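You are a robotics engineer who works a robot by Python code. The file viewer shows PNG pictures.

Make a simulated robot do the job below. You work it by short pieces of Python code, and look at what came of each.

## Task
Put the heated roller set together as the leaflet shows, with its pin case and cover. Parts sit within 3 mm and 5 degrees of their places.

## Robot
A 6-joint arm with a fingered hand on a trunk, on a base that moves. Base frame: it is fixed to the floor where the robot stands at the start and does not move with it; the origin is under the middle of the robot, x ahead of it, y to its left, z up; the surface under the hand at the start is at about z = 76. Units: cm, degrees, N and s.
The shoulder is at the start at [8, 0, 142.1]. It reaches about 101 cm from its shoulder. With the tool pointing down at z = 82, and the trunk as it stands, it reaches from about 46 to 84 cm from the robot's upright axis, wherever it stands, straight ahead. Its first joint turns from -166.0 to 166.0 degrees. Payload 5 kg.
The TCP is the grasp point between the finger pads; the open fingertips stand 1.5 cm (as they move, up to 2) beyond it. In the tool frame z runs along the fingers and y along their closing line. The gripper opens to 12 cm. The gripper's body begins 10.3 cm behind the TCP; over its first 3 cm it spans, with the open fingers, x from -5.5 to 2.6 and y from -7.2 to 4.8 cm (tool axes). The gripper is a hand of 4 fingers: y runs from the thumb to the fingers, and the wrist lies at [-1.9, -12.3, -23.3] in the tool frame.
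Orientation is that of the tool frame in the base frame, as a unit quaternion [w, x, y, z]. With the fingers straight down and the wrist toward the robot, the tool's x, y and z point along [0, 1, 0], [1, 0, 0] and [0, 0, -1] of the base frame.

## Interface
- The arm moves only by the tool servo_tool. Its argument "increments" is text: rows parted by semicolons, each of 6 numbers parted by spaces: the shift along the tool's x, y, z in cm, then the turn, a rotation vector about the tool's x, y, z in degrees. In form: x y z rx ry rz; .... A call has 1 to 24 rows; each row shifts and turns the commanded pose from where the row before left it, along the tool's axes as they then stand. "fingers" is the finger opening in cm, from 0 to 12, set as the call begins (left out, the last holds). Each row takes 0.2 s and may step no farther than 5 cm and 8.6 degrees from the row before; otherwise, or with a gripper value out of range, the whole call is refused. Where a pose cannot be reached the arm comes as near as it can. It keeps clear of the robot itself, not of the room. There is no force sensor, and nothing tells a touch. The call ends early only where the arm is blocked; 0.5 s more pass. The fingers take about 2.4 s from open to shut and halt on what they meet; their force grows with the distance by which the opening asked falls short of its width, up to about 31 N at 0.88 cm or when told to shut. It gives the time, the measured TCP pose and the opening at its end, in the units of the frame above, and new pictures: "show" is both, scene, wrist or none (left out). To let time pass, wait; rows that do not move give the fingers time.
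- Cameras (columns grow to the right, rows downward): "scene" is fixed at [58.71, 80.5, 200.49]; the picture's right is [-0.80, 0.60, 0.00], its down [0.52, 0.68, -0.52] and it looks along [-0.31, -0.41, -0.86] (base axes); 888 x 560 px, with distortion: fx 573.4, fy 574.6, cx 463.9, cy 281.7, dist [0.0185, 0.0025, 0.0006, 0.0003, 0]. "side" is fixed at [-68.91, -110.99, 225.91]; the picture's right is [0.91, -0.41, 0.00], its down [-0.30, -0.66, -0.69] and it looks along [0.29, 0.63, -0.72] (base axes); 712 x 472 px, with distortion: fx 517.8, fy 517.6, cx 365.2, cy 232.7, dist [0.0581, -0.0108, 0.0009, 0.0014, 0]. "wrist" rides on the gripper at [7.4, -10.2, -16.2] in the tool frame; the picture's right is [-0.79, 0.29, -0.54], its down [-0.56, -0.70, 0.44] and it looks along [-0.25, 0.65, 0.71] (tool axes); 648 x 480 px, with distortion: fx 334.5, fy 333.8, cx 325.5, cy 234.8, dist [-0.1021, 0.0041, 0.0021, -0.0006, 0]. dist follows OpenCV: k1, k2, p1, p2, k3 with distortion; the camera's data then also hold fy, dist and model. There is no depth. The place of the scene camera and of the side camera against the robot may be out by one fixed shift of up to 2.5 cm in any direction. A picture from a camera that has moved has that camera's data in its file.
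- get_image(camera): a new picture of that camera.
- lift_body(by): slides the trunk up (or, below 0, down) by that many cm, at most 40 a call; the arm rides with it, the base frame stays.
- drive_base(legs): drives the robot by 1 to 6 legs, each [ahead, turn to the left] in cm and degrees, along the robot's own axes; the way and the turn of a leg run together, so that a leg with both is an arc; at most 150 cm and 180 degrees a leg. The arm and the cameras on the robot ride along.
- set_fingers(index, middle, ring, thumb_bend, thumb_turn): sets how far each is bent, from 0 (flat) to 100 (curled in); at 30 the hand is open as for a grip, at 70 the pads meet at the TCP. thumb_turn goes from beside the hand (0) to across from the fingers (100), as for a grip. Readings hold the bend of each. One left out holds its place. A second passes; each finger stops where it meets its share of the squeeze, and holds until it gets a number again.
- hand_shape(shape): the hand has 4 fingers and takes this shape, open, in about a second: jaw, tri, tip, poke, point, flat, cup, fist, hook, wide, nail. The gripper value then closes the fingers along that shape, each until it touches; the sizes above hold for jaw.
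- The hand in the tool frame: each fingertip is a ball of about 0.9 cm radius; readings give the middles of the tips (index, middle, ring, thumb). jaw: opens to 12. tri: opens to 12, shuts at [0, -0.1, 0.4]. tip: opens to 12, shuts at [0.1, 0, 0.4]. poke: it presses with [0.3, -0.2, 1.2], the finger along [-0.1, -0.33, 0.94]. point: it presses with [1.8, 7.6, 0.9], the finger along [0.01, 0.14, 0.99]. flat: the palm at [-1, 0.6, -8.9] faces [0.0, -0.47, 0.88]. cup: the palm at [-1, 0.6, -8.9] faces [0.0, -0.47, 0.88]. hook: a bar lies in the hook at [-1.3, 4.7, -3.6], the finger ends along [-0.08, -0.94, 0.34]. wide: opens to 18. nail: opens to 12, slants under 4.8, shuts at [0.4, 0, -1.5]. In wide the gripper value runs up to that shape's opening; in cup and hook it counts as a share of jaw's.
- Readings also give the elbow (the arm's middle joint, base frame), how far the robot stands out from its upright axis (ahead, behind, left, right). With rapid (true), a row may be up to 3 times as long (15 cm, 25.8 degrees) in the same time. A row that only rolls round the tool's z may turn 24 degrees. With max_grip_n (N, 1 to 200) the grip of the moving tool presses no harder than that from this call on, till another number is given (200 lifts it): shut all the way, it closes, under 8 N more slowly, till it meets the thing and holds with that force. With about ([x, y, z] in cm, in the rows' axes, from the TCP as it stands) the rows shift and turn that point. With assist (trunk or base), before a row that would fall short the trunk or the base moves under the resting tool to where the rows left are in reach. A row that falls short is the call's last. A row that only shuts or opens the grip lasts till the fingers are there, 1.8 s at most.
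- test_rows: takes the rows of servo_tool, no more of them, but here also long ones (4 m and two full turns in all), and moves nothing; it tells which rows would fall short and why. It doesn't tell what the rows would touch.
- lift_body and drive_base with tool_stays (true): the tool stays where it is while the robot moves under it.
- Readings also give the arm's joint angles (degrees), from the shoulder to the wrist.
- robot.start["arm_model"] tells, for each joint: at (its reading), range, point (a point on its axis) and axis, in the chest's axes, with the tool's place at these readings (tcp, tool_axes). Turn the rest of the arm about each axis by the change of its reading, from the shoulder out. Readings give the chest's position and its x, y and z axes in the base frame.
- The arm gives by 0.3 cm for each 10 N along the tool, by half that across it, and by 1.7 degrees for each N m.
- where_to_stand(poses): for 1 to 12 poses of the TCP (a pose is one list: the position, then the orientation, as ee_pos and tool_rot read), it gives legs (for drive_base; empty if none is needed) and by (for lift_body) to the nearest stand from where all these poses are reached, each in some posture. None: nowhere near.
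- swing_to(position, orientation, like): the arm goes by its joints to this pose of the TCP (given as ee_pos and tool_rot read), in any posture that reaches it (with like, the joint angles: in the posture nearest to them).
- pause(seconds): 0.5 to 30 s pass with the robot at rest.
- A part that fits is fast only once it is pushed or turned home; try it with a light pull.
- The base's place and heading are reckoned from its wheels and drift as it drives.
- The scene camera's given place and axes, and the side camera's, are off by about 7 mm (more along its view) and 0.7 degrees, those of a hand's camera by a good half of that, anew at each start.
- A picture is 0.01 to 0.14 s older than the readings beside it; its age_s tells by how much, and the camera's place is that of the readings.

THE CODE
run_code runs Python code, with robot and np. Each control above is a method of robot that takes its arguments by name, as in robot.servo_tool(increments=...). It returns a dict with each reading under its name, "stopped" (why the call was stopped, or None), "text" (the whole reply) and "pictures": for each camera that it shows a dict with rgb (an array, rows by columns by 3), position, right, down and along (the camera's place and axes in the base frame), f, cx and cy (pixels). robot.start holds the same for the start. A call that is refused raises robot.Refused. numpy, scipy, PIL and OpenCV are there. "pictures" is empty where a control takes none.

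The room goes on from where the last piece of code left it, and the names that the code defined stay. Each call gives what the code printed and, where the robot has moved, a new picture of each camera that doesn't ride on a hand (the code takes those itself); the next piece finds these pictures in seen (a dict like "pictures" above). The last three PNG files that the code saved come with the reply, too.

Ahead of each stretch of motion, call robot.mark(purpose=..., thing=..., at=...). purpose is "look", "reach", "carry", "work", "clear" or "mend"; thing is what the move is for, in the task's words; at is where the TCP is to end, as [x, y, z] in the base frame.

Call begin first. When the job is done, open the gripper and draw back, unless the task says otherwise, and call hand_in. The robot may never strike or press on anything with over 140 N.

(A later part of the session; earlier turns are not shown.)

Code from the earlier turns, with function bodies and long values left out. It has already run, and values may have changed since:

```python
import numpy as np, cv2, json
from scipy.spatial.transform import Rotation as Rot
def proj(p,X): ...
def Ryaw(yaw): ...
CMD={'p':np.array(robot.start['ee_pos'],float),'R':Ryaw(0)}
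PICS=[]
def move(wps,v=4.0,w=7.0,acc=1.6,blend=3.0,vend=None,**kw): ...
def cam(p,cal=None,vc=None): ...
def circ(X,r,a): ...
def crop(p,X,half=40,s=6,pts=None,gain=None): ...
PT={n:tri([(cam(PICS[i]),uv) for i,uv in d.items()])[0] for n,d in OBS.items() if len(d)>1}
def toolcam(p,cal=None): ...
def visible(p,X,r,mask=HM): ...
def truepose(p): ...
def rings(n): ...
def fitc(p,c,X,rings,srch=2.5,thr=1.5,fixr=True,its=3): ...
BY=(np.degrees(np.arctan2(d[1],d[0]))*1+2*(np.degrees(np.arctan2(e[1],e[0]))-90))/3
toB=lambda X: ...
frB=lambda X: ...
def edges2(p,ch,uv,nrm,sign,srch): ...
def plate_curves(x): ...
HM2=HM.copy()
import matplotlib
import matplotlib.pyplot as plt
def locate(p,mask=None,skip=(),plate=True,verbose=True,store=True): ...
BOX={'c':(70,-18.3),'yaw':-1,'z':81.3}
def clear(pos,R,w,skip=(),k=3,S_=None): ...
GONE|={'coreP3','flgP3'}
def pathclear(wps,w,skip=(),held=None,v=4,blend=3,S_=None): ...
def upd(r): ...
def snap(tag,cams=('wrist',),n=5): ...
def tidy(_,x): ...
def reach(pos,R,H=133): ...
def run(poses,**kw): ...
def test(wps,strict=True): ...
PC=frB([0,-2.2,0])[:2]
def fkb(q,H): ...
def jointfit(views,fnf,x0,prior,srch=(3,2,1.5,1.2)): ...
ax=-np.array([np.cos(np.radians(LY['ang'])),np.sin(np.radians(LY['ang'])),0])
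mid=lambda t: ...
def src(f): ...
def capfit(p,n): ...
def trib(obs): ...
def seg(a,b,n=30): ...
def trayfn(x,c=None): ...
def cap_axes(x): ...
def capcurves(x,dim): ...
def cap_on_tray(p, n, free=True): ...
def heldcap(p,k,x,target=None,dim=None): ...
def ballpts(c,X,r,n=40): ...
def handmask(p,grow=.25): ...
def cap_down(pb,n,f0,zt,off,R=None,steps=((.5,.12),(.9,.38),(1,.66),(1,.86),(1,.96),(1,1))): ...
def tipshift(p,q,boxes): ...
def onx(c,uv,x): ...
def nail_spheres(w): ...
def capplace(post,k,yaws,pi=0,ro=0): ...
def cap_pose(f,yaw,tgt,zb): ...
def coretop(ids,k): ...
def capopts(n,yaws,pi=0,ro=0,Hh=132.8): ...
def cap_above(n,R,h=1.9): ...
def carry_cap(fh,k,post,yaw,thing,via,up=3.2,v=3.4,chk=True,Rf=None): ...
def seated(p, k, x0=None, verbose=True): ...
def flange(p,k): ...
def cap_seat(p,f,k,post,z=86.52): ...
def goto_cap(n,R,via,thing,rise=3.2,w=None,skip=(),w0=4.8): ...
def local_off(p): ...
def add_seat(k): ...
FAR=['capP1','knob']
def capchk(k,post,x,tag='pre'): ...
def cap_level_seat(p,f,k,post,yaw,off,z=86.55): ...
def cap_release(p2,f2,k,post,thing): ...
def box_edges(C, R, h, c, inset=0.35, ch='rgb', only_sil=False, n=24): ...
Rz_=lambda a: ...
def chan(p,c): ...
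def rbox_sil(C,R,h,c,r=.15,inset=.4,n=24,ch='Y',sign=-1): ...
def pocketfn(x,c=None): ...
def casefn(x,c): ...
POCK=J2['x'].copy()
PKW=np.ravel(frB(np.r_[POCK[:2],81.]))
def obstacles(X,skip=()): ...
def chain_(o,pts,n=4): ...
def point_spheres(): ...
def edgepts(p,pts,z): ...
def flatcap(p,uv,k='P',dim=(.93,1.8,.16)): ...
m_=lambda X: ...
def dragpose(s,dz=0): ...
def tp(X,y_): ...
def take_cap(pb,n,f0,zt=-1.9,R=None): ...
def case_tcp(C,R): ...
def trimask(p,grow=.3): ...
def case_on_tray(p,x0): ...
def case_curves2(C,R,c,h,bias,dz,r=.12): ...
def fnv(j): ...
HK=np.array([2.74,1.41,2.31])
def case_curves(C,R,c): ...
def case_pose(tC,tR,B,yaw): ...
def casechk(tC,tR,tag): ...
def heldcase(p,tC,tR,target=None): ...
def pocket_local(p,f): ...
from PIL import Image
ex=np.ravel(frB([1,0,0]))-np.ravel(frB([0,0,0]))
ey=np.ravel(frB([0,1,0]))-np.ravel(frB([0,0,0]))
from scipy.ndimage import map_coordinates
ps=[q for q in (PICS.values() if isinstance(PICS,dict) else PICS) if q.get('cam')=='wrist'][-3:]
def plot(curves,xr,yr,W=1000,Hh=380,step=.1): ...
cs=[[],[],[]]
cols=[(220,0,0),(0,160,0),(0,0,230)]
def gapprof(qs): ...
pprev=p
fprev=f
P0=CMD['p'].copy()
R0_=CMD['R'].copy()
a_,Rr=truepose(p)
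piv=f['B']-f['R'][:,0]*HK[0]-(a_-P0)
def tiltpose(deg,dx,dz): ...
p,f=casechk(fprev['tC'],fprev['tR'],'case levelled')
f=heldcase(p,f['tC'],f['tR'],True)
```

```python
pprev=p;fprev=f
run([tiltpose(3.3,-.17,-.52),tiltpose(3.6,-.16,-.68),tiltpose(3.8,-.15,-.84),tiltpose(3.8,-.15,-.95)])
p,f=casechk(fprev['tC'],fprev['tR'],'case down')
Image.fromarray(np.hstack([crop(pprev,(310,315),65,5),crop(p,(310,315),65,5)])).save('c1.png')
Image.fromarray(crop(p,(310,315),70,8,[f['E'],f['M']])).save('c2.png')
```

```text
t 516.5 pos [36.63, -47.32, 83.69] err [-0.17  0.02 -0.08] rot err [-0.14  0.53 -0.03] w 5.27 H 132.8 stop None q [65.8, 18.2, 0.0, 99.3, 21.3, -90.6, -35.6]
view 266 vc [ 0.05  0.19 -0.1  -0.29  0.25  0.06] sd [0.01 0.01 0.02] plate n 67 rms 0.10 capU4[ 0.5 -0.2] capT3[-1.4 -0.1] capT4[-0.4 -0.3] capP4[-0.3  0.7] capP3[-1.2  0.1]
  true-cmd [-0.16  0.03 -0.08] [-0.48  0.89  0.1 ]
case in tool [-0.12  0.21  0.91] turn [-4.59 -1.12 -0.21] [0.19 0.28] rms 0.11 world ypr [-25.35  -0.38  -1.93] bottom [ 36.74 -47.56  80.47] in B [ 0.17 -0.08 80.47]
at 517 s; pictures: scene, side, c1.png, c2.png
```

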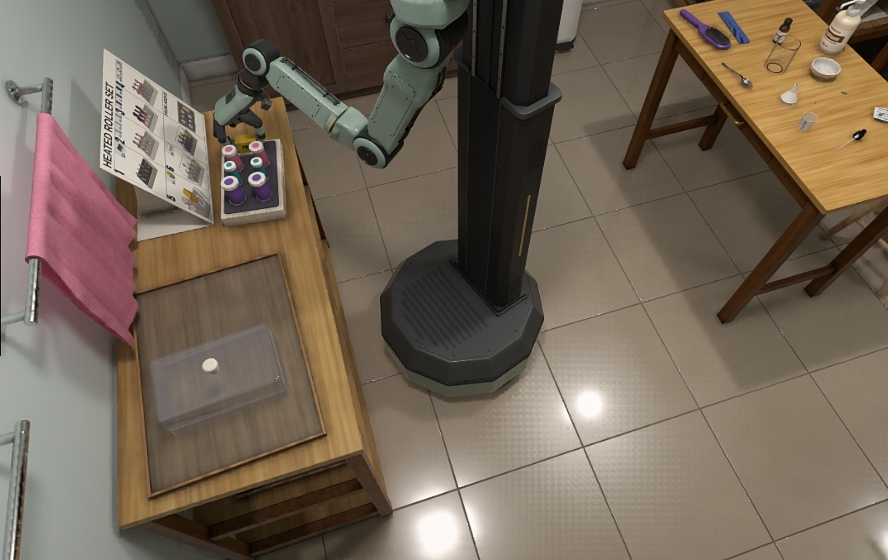

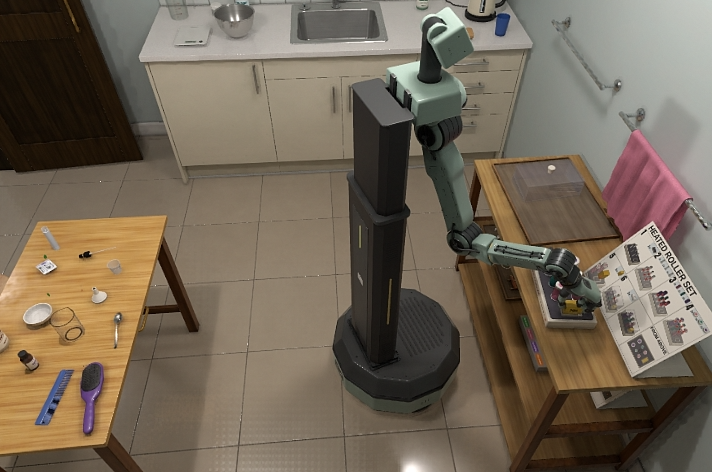

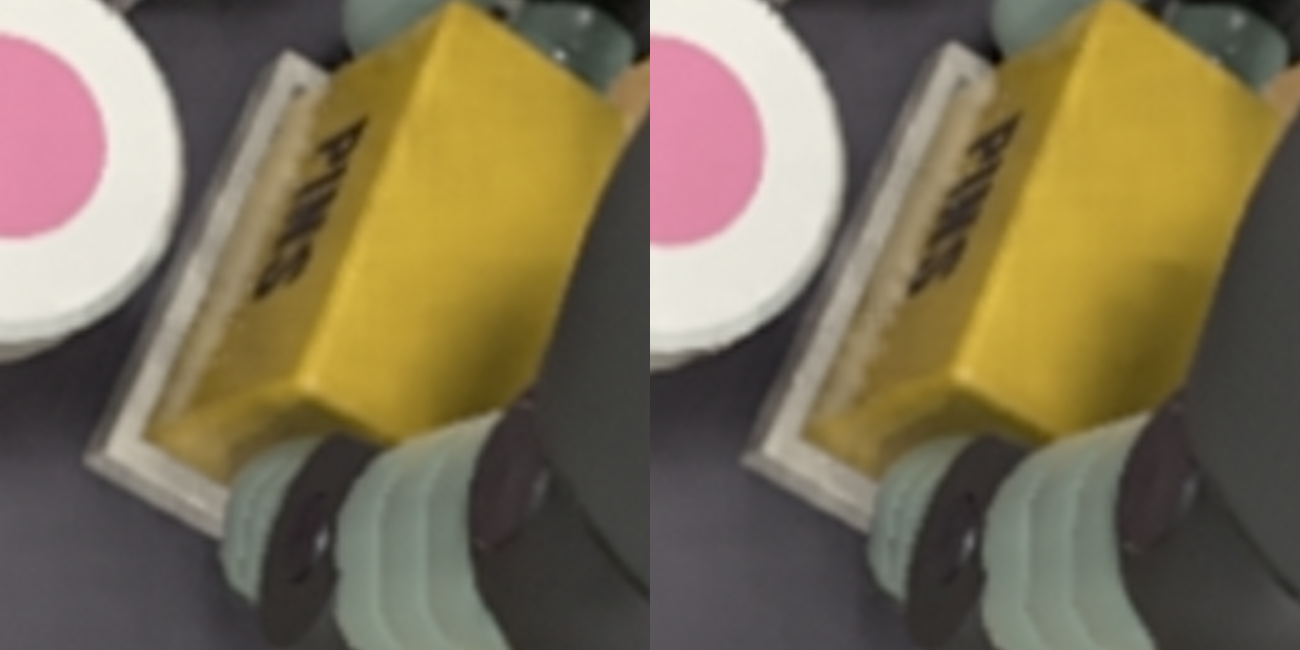

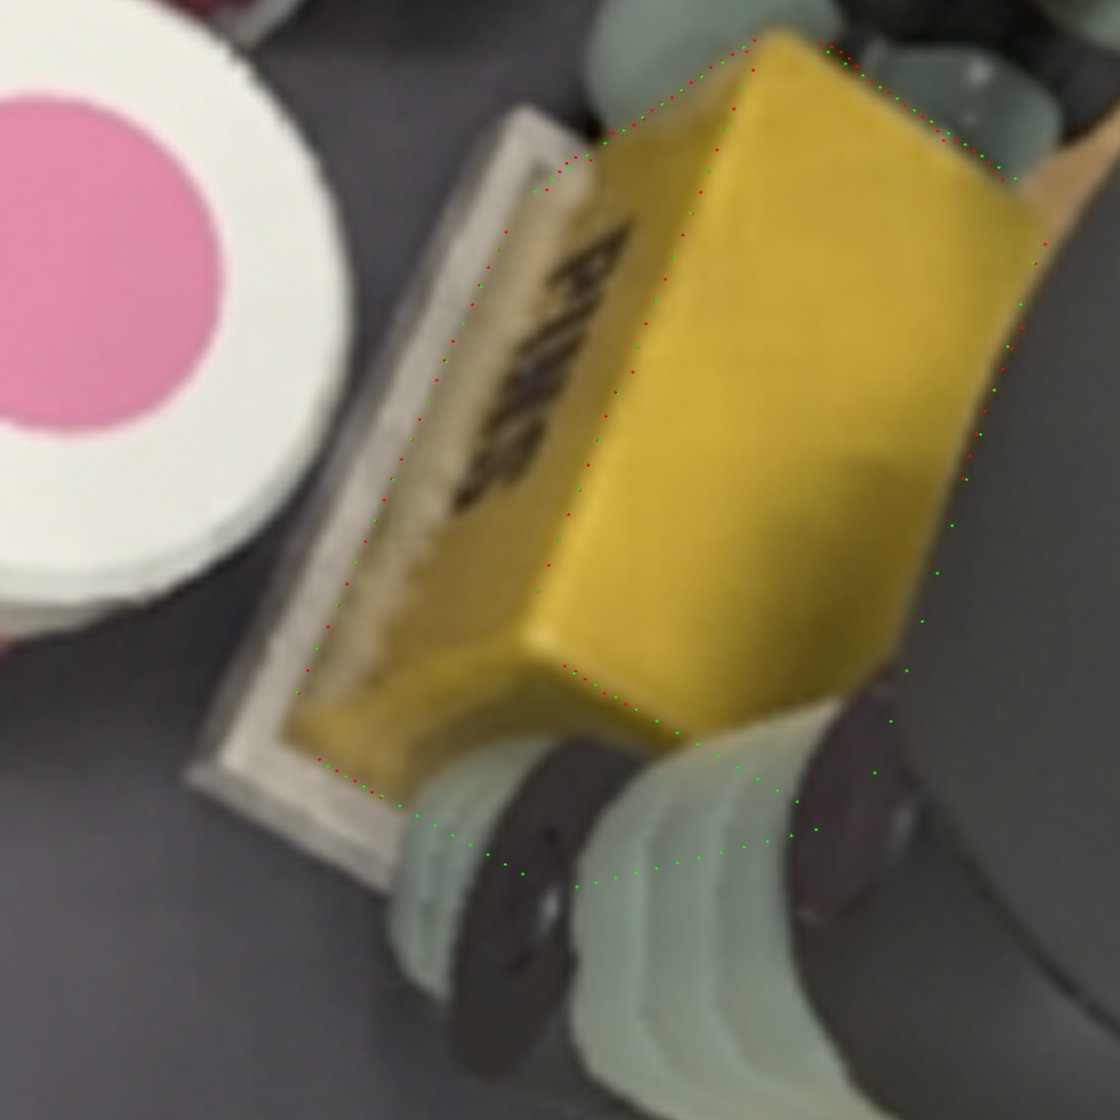

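```python
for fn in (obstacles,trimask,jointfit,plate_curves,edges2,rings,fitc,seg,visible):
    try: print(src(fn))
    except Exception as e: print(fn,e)
KN=PT['knob']
for H_ in (133,138,142):
    print('H',H_)
    for ps_ in range(-70,75,10):
        print(ps_,'| knob',reach(np.r_[KN[:2],87],Ryaw(ps_),H_),reach(np.r_[KN[:2],100],Ryaw(ps_),H_),'| -101:',ps_-101,reach(np.r_[PC,101],Ryaw(ps_-101.3),H_),reach(np.r_[PC,90],Ryaw(ps_-101.3),H_),'| +79:',ps_+79,reach(np.r_[PC,101],Ryaw(ps_+78.7),H_),reach(np.r_[PC,90],Ryaw(ps_+78.7),H_))
```

```text
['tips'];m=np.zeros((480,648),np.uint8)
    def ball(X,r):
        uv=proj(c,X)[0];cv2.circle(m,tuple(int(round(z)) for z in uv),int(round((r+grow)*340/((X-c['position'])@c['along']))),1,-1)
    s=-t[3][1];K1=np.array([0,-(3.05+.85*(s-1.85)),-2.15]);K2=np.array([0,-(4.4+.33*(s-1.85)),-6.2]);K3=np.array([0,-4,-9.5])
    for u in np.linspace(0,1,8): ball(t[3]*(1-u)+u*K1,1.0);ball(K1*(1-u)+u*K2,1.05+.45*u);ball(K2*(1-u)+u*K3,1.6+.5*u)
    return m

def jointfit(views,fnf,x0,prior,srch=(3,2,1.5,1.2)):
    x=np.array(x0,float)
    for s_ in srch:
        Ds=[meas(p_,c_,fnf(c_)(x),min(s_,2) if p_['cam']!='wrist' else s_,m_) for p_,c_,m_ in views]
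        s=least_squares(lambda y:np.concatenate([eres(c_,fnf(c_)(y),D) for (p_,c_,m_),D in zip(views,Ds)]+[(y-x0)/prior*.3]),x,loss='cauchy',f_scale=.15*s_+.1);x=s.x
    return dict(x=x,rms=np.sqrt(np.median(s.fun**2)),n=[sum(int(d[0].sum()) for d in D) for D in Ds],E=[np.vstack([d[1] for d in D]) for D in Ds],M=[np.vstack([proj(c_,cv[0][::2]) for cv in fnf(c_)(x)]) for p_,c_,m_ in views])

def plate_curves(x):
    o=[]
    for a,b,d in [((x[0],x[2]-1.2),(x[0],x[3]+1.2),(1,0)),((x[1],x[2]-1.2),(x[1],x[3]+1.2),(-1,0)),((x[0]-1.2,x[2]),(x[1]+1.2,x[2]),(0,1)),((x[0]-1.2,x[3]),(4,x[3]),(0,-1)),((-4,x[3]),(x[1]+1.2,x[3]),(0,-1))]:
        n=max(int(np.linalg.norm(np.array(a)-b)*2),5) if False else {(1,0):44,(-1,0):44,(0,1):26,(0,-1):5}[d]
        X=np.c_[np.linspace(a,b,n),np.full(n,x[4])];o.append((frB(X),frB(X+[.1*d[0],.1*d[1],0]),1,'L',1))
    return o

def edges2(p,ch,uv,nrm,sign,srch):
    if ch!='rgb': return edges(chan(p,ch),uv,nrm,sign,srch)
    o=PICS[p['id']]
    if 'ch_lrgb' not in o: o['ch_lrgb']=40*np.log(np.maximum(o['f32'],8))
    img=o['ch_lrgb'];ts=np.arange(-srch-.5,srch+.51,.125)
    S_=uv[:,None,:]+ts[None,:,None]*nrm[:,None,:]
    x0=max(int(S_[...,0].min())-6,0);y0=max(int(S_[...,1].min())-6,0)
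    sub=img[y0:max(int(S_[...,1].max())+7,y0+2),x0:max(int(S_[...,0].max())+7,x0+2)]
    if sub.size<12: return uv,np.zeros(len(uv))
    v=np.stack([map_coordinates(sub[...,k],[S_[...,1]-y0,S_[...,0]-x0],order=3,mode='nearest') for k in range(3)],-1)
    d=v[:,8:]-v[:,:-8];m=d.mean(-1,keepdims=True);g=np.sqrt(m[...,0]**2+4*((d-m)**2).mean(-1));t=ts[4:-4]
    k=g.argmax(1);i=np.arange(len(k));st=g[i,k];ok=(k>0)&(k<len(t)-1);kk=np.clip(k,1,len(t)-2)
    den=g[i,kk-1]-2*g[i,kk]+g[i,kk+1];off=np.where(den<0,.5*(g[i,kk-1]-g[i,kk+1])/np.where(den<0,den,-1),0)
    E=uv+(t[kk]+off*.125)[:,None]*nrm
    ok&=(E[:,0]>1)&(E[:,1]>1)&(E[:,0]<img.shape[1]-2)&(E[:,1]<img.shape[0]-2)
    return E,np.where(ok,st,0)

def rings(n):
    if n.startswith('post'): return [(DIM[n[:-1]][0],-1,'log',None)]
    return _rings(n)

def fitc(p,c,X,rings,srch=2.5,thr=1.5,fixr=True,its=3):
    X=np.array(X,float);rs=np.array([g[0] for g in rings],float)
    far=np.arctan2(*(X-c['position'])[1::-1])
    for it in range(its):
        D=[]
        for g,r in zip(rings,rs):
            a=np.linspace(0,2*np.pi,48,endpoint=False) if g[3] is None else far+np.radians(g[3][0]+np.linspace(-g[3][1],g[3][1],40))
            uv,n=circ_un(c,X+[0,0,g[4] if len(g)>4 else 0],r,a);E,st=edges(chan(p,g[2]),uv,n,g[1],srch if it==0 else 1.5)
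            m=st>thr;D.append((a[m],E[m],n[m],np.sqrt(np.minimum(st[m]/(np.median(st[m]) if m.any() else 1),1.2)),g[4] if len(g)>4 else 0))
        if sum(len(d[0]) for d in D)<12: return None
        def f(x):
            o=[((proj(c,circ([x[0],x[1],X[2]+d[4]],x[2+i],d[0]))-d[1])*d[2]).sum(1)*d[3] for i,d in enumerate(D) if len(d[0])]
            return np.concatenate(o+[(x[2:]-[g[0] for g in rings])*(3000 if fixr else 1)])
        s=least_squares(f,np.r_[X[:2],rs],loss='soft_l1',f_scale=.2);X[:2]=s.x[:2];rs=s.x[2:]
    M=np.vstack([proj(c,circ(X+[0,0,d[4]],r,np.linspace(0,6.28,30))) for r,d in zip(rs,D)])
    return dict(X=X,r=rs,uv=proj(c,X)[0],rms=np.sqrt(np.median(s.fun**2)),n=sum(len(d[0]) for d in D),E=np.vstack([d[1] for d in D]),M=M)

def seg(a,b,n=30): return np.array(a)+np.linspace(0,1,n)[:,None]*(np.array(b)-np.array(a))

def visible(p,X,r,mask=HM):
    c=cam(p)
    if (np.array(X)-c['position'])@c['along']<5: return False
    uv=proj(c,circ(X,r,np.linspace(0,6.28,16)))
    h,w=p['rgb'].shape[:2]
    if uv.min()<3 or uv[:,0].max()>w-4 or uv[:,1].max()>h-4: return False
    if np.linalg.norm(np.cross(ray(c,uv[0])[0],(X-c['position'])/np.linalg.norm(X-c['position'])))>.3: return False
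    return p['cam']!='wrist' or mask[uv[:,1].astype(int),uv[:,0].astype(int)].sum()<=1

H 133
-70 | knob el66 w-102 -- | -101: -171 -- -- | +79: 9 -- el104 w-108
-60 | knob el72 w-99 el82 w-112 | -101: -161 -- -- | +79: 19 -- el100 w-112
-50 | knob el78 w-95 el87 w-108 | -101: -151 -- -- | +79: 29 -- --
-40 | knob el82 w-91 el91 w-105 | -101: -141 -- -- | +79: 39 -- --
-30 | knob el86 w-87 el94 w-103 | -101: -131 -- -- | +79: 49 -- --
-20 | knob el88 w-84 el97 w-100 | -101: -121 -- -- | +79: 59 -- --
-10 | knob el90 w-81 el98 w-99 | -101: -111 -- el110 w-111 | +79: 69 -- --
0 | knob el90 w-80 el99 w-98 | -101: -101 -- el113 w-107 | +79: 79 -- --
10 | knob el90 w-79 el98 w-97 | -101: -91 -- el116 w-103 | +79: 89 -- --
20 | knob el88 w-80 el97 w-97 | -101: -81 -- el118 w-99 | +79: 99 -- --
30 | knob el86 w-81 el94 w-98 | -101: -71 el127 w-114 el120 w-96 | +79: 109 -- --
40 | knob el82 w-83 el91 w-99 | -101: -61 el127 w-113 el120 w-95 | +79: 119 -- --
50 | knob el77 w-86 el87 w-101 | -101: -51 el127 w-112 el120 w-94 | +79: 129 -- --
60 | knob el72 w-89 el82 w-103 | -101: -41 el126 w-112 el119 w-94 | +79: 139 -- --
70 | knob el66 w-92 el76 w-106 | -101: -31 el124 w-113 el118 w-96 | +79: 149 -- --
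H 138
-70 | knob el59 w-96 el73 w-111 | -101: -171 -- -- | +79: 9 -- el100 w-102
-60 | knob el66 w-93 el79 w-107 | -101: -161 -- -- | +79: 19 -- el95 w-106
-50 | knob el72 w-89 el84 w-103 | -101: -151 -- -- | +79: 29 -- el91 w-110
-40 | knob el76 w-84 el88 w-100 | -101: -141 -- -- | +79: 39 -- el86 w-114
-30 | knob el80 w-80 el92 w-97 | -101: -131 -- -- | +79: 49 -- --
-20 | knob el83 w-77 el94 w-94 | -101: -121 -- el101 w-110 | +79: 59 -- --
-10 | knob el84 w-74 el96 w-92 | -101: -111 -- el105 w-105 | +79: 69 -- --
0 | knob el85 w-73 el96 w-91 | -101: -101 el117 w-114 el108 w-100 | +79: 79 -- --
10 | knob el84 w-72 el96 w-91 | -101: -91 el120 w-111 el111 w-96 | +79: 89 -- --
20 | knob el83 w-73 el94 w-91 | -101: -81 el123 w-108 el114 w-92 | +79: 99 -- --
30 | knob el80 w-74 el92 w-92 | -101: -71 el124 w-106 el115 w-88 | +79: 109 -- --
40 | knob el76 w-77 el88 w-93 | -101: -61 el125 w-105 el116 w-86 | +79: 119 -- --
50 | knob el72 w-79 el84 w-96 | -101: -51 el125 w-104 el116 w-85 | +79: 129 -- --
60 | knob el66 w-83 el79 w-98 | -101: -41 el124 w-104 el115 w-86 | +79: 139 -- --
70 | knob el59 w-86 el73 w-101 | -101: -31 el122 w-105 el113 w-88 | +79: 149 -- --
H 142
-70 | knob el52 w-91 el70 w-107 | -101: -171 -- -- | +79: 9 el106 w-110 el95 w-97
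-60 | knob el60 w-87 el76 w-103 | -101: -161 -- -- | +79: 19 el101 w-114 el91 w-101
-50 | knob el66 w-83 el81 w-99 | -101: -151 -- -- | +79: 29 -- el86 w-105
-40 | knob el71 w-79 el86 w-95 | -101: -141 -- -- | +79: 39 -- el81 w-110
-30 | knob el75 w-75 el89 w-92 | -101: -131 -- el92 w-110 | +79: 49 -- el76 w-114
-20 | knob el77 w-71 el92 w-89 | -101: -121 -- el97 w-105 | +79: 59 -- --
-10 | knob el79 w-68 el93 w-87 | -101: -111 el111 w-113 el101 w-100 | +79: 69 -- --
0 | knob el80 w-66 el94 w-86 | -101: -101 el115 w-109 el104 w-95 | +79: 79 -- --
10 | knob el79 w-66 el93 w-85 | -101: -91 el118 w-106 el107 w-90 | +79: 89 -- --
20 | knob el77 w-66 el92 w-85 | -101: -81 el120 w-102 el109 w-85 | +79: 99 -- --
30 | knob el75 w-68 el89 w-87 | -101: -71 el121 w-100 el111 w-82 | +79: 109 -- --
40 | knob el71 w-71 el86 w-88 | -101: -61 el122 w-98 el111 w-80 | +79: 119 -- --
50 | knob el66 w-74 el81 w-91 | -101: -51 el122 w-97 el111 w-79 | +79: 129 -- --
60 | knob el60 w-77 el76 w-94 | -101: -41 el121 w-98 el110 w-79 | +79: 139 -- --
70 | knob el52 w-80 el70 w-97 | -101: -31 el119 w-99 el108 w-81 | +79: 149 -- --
at 517 s; pictures: none, as the robot has not moved
```

```python
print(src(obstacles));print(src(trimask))
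def fakecam(pos,R):
    t=toolcam(p);q=dict(t);q['position']=pos+R@t['position']
    for k in('right','down','along'): q[k]=R@t[k]
    return q
def rrect(hx,hy,r,n=8):
    o=[]
    for k,(sx,sy) in enumerate(((1,1),(-1,1),(-1,-1),(1,-1))):
        a=np.radians(np.linspace(90*k,90*k+90,n));o.append(np.c_[sx*(hx-r)+r*np.cos(a),sy*(hy-r)+r*np.sin(a)])
    o=np.vstack(o);o=np.vstack([o,o[:1]]);return np.vstack([seg(a,b,8) for a,b in zip(o[:-1],o[1:])])
ims=[]
base=(p['f32']*0+60).astype(np.uint8);base[(HM2>0)|(trimask(p)>0)]=(20,50,40)
for ps_ in(-91,-81,-71,-61,-51,-41):
    c=fakecam(np.r_[PC,90.4],Ryaw(ps_));im=base.copy()
    for hx,hy,z,col in((7.4,12.4,80.1,(255,255,0)),(7.4,12.4,88.9,(0,200,255))):
        q=rrect(hx,hy,1);X=frB(np.c_[q+[0,-2.2],np.full(len(q),z)]);ok=(X-c['position'])@c['along']>4
        for u in proj(c,X[ok]):
            if np.abs(u).max()<2000: cv2.circle(im,tuple(int(v) for v in u),2,col,-1)
    for n in PT:
        if n[:3]=='cap' and n not in GONE:
            cv2.polylines(im,[proj(c,circ(PT[n],rings(n)[0][0],np.linspace(0,6.28,20))).astype(np.int32)],True,(255,255,255),1)
    cv2.putText(im,str(ps_),(10,30),0,1,(255,255,255),2);ims.append(im)
Image.fromarray(np.vstack([np.hstack(ims[:3]),np.hstack(ims[3:])])).save('c1.png')
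print([(n,PT[n]) for n in PT if n not in GONE])
```

```text
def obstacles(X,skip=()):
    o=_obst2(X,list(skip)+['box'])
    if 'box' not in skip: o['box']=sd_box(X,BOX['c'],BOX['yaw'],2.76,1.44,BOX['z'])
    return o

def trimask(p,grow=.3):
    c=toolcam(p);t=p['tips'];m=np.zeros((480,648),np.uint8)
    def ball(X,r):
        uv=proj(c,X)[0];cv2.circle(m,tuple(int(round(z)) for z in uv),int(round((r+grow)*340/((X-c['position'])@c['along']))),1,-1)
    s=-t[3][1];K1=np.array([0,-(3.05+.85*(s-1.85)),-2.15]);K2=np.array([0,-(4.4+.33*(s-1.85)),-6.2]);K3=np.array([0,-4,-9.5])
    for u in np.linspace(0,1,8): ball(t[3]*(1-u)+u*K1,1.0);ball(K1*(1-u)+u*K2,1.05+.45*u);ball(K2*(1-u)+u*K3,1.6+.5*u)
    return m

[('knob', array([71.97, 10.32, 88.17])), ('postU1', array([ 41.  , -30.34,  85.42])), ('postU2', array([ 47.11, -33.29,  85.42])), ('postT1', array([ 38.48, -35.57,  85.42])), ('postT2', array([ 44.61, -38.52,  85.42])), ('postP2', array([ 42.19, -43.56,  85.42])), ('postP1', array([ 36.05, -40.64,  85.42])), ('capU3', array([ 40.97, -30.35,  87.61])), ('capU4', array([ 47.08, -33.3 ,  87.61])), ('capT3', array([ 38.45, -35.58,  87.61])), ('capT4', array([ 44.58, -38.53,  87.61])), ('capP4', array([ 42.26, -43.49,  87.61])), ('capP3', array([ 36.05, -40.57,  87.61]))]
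at 517 s; pictures: c1.png
```

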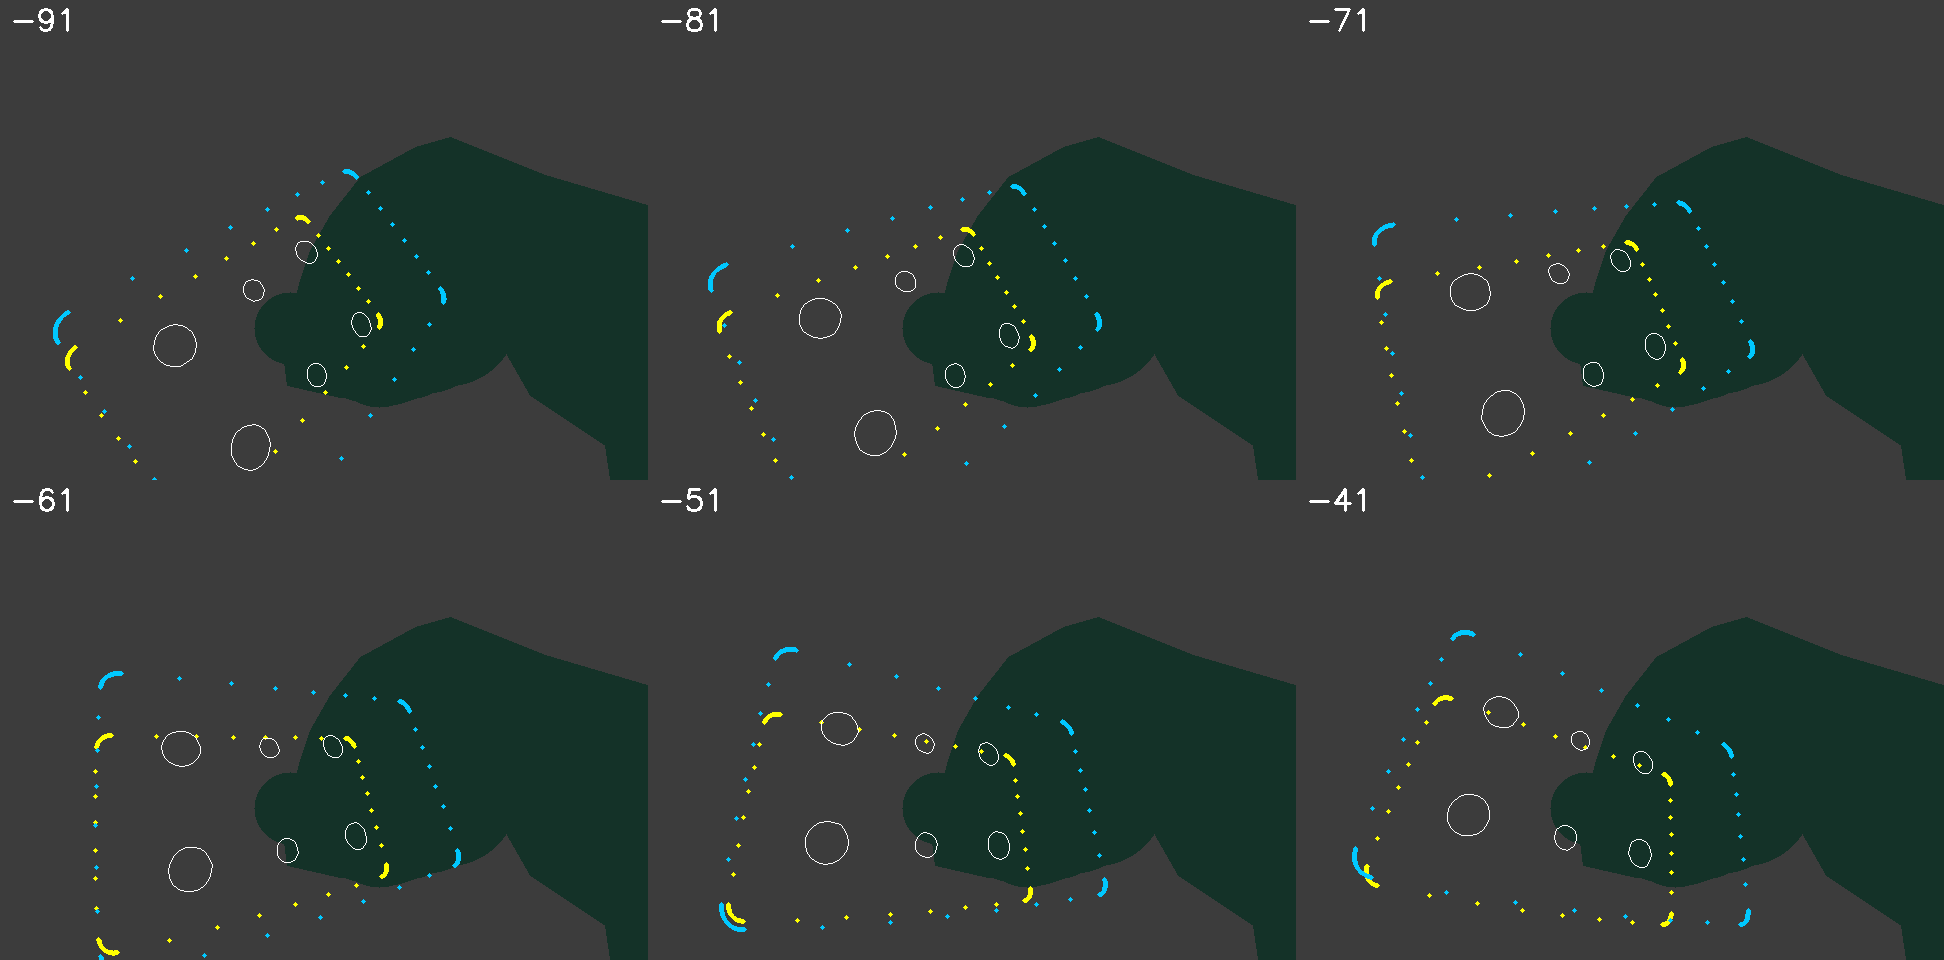

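```python
BOX=dict(BOX);print(BOX)
BOX['c']=PKW[:2].copy() if hasattr(PKW,'copy') else np.array(PKW[:2]);BOX['yaw']=BY;BOX['z']=85.2
PSI2=-50.;PSI1=PSI2+101.3
Pup=np.r_[CMD['p'][:2],92.5]
print(clear(CMD['p'],CMD['R'],6.7,skip=('box',),k=5))
pathclear([(CMD['p']+[0,0,3],CMD['R']),(Pup,Ryaw(BY))],6.7,skip=('box',))
robot.mark(purpose='clear',thing='pin case',at=tidy(0,Pup))
r=upd(robot.servo_tool(increments='0 0 0 0 0 0',fingers=6.7));print(r['gripper_width'])
pr=snap('case released');locate(pr,mask=((HM2>0)|(trimask(pr)>0)).astype(np.uint8),skip=FAR)
Image.fromarray(np.hstack([crop(p,(310,315),65,5),crop(pr,(310,315),65,5)])).save('c1.png')
```

```text
{'c': (np.float64(69.80584001640536), np.float64(-18.1720173202833)), 'yaw': np.float64(-0.6565574653085502), 'z': np.float64(81.55459410382952)}
[(2.08, 'postP2'), (3.0, 'postP1'), (7.87, 'postT2'), (8.85, 'postT1'), (9.99, 'leaflet')]
[((2.08, 0.0), 'postP2'), ((3.08, 0.0), 'postP1'), ((7.93, 0.0), 'postT2'), ((8.9, 0.0), 'postT1')]
6.57
view 267 vc [ 0.15  0.07 -0.13 -0.3   0.13  0.04] sd [0.01 0.01 0.03] plate n 66 rms 0.08 capU4[ 0.6 -0.4] capT3[-1.4 -0.1] capT4[-0.1 -0.4] capP4[-0.1  0.5] capP3[-1.   0.2]
  true-cmd [-0.22  0.04 -0.26] [-0.38  0.84  0.07]
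at 518 s; pictures: scene, side, c1.png
```

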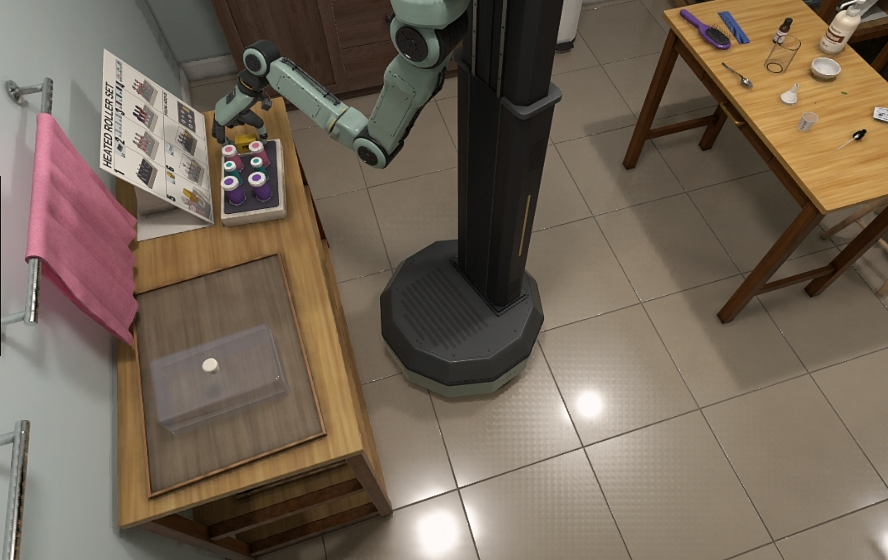

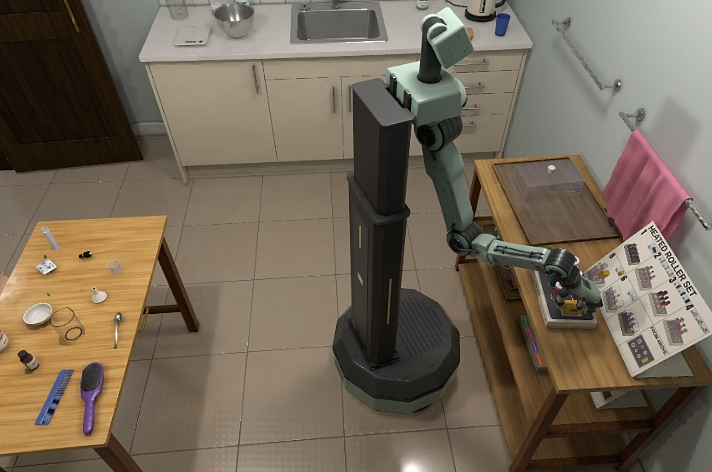

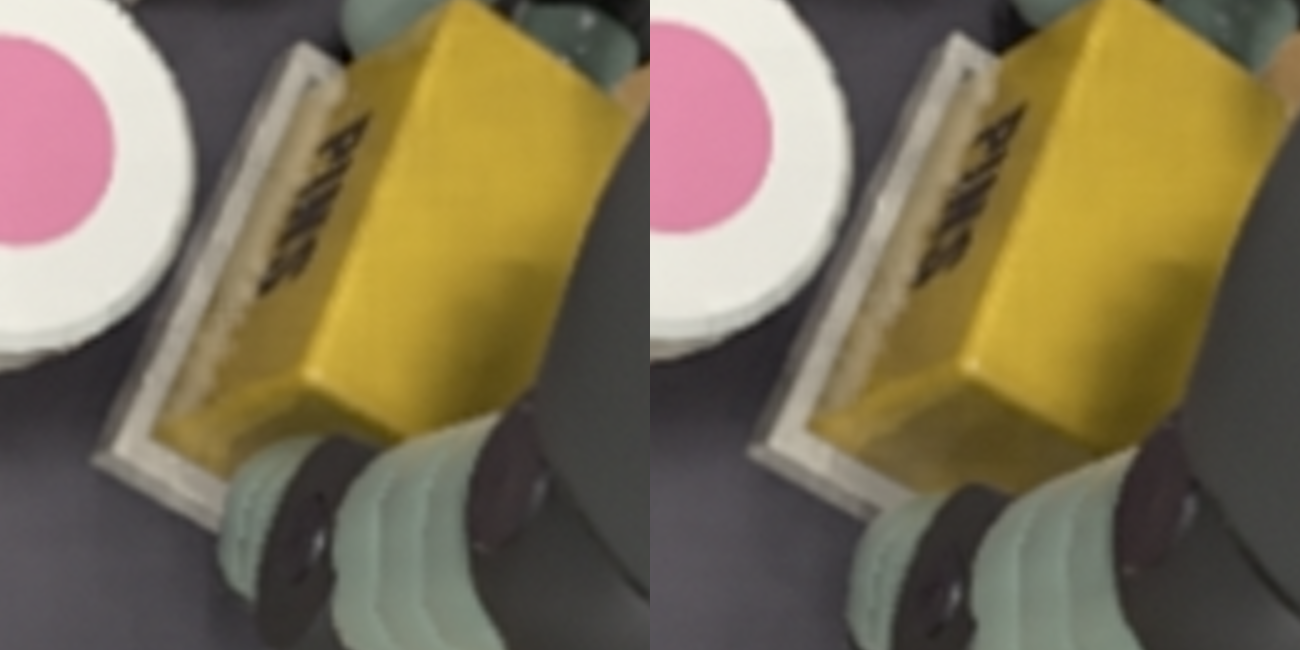

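```python
move([(CMD['p']+[0,0,3],CMD['R']),(Pup,Ryaw(BY+3))],v=2.5)
pu=snap('above case');locate(pu,mask=((HM2>0)|(trimask(pu)>0)).astype(np.uint8),skip=FAR)
def topcurves(c):
    def fn(y):
        R=Rot.from_rotvec(np.radians(y[3:6])).as_matrix()@Rz_(BY);C=np.ravel(frB([POCK[0]+y[0],POCK[1]+y[1],y[2]]))+R[:,2]*HK[2]
        cv=case_curves2(C,R,c,HK,y[6],y[7]);return [q for q in cv if q[0][:,2].min()>y[2]+.3 or q[0][:,2].max()>y[2]+2]
    return fn
views=[(q,cam(q),trimask(q)) for q in(pr,pu)]
g=jointfit(views,topcurves,np.array([0,0,80.5,0,0,0,.8,.25]),np.array([.1,.1,1,1,1,2,1,.2]))
print(g['x'],g['rms'],g['n'])
Image.fromarray(np.hstack([crop(q,np.r_[PKW[:2],83.],65,5,[g['E'][i],g['M'][i]]) for i,q in enumerate((pr,pu))])).save('c1.png')
Image.fromarray(crop(pu,(300,300),240,2)).save('c2.png')
```

```text
t 519.5 pos [36.47, -47.15, 92.23] err [-0.33  0.19 -0.27] rot err [-0.35  0.32 -0.11] w 6.58 H 132.79 stop None q [67.2, 22.5, 0.0, 107.5, 25.5, -100.8, -34.0]
view 268 vc [-0.03  0.09 -0.18 -0.21  0.17  0.1 ] sd [0.02 0.03 0.03] plate n 76 rms 0.09 capU3[-0.5  0.1] capU4[0.3 0.1] capT3[-1.2 -0.1] capT4[-0.5 -0.1] capP4[-0.6  0.4] capP3[-1.2 -0.2]
  true-cmd [-0.2   0.15 -0.24] [-0.49  0.47 -0.  ]
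[-0.02  0.04 80.52 -0.47  0.51 -0.06  1.19  0.31] 0.1439440863014097 [82, 129]
at 519 s; pictures: scene, side, c1.png, c2.png
```

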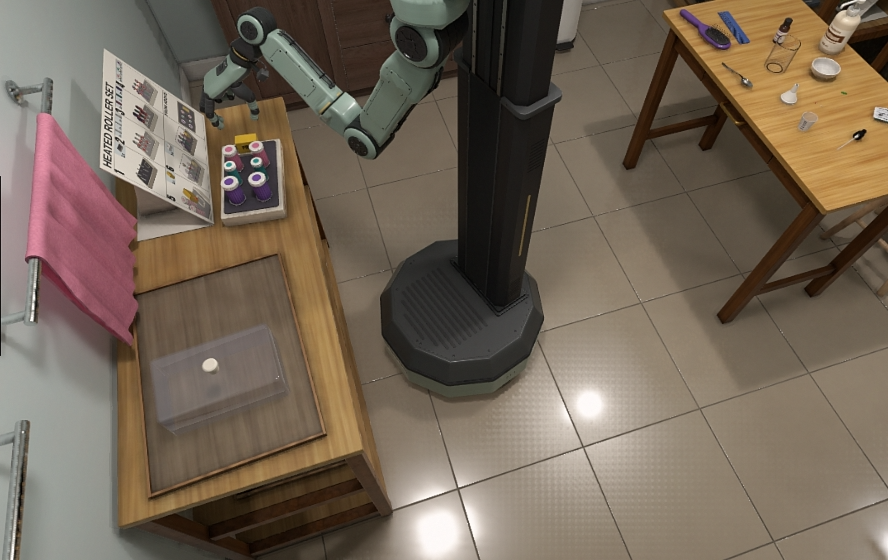

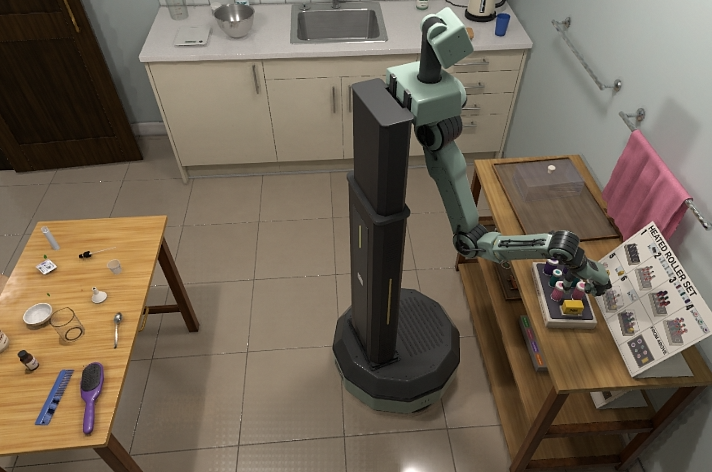

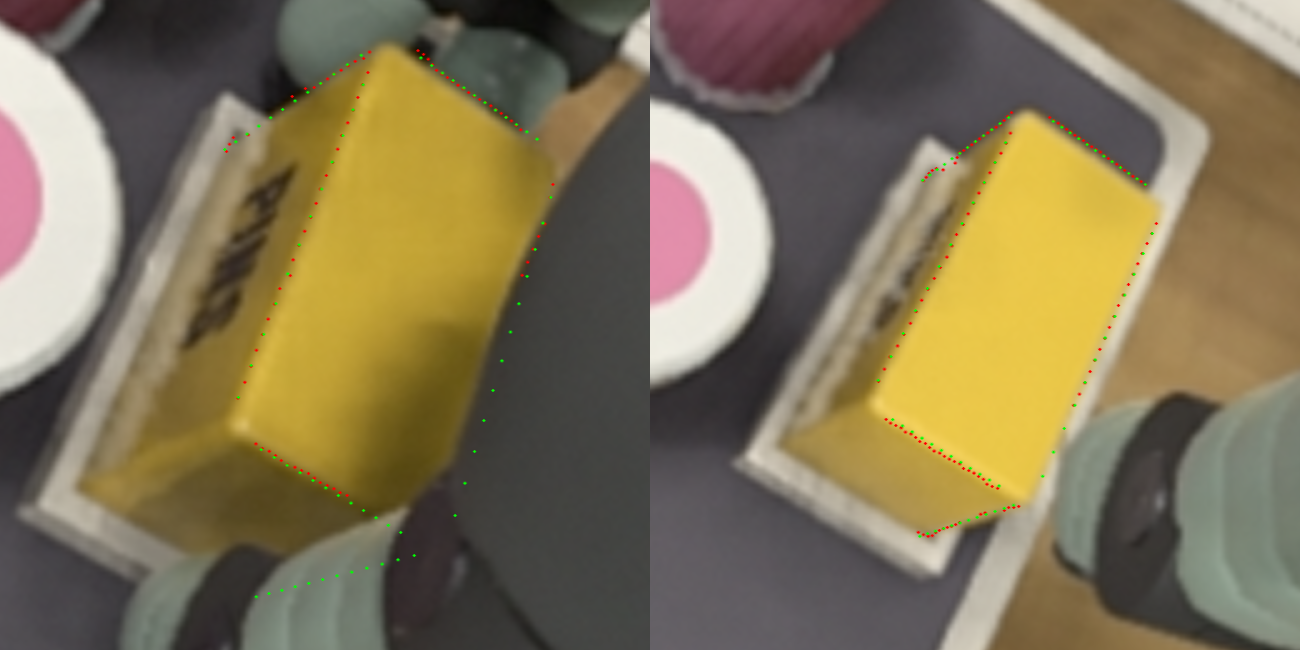

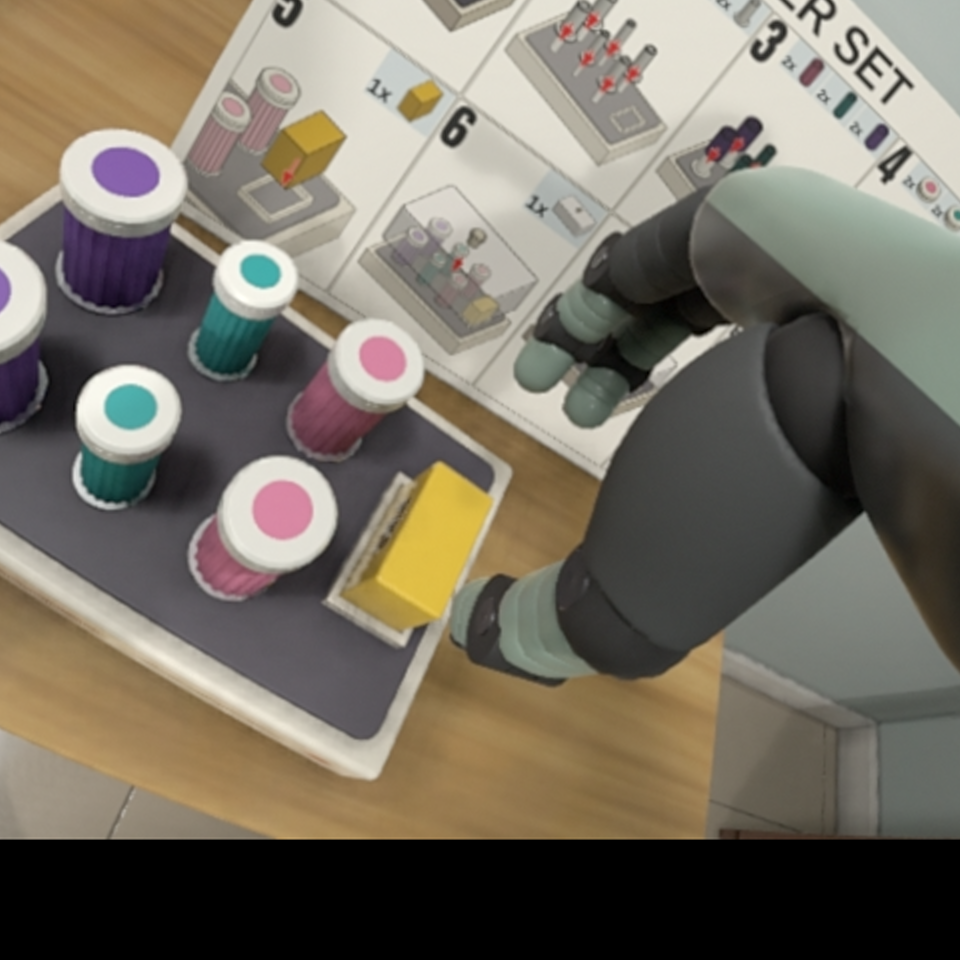

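```python
KN=PT['knob'].copy()
wps=[(np.r_[46,-29,95.],-2),(np.r_[KN[:2]+[-3,-4.5],95.5],PSI1-4),(np.r_[KN[:2],92.],PSI1)]
pathclear(wps,6.6,blend=6);test(wps)
robot.mark(purpose='reach',thing='cover',at=tidy(0,np.r_[KN[:2],87.4]))
move(wps,v=4.5,w=7.5,blend=6,fingers=5.6)
pk=snap('above knob');locate(pk,mask=((HM2>0)|(trimask(pk)>0)).astype(np.uint8),plate=False)
Image.fromarray(crop(pk,(324,240),324,2)[168:1128]).save('c1.png')
Image.fromarray(crop(pk,KN-[0,0,1],50,10)).save('c2.png')
```

```text
[((3.44, 0.98), 'knob'), ((3.73, 0.02), 'postP2'), ((4.09, 0.04), 'postP1'), ((4.41, 0.09), 'postT2'), ((4.85, 0.13), 'postT1')]
t 523.6 pos [71.75, 10.22, 91.49] err [-0.22 -0.1  -0.51] rot err [-0.21  0.44  0.  ] w 5.54 H 132.8 stop None q [-0.4, 36.2, 0.0, 81.8, 28.0, -93.0, -44.0]
view 269 vc [0. 0. 0. 0. 0. 0.] sd [0.08 0.08 0.08] plate n 0 rms 0.00 
  true-cmd [-0.16 -0.03 -0.54] [-0.33  0.36  0.09]
at 524 s; pictures: scene, side, c1.png, c2.png
```

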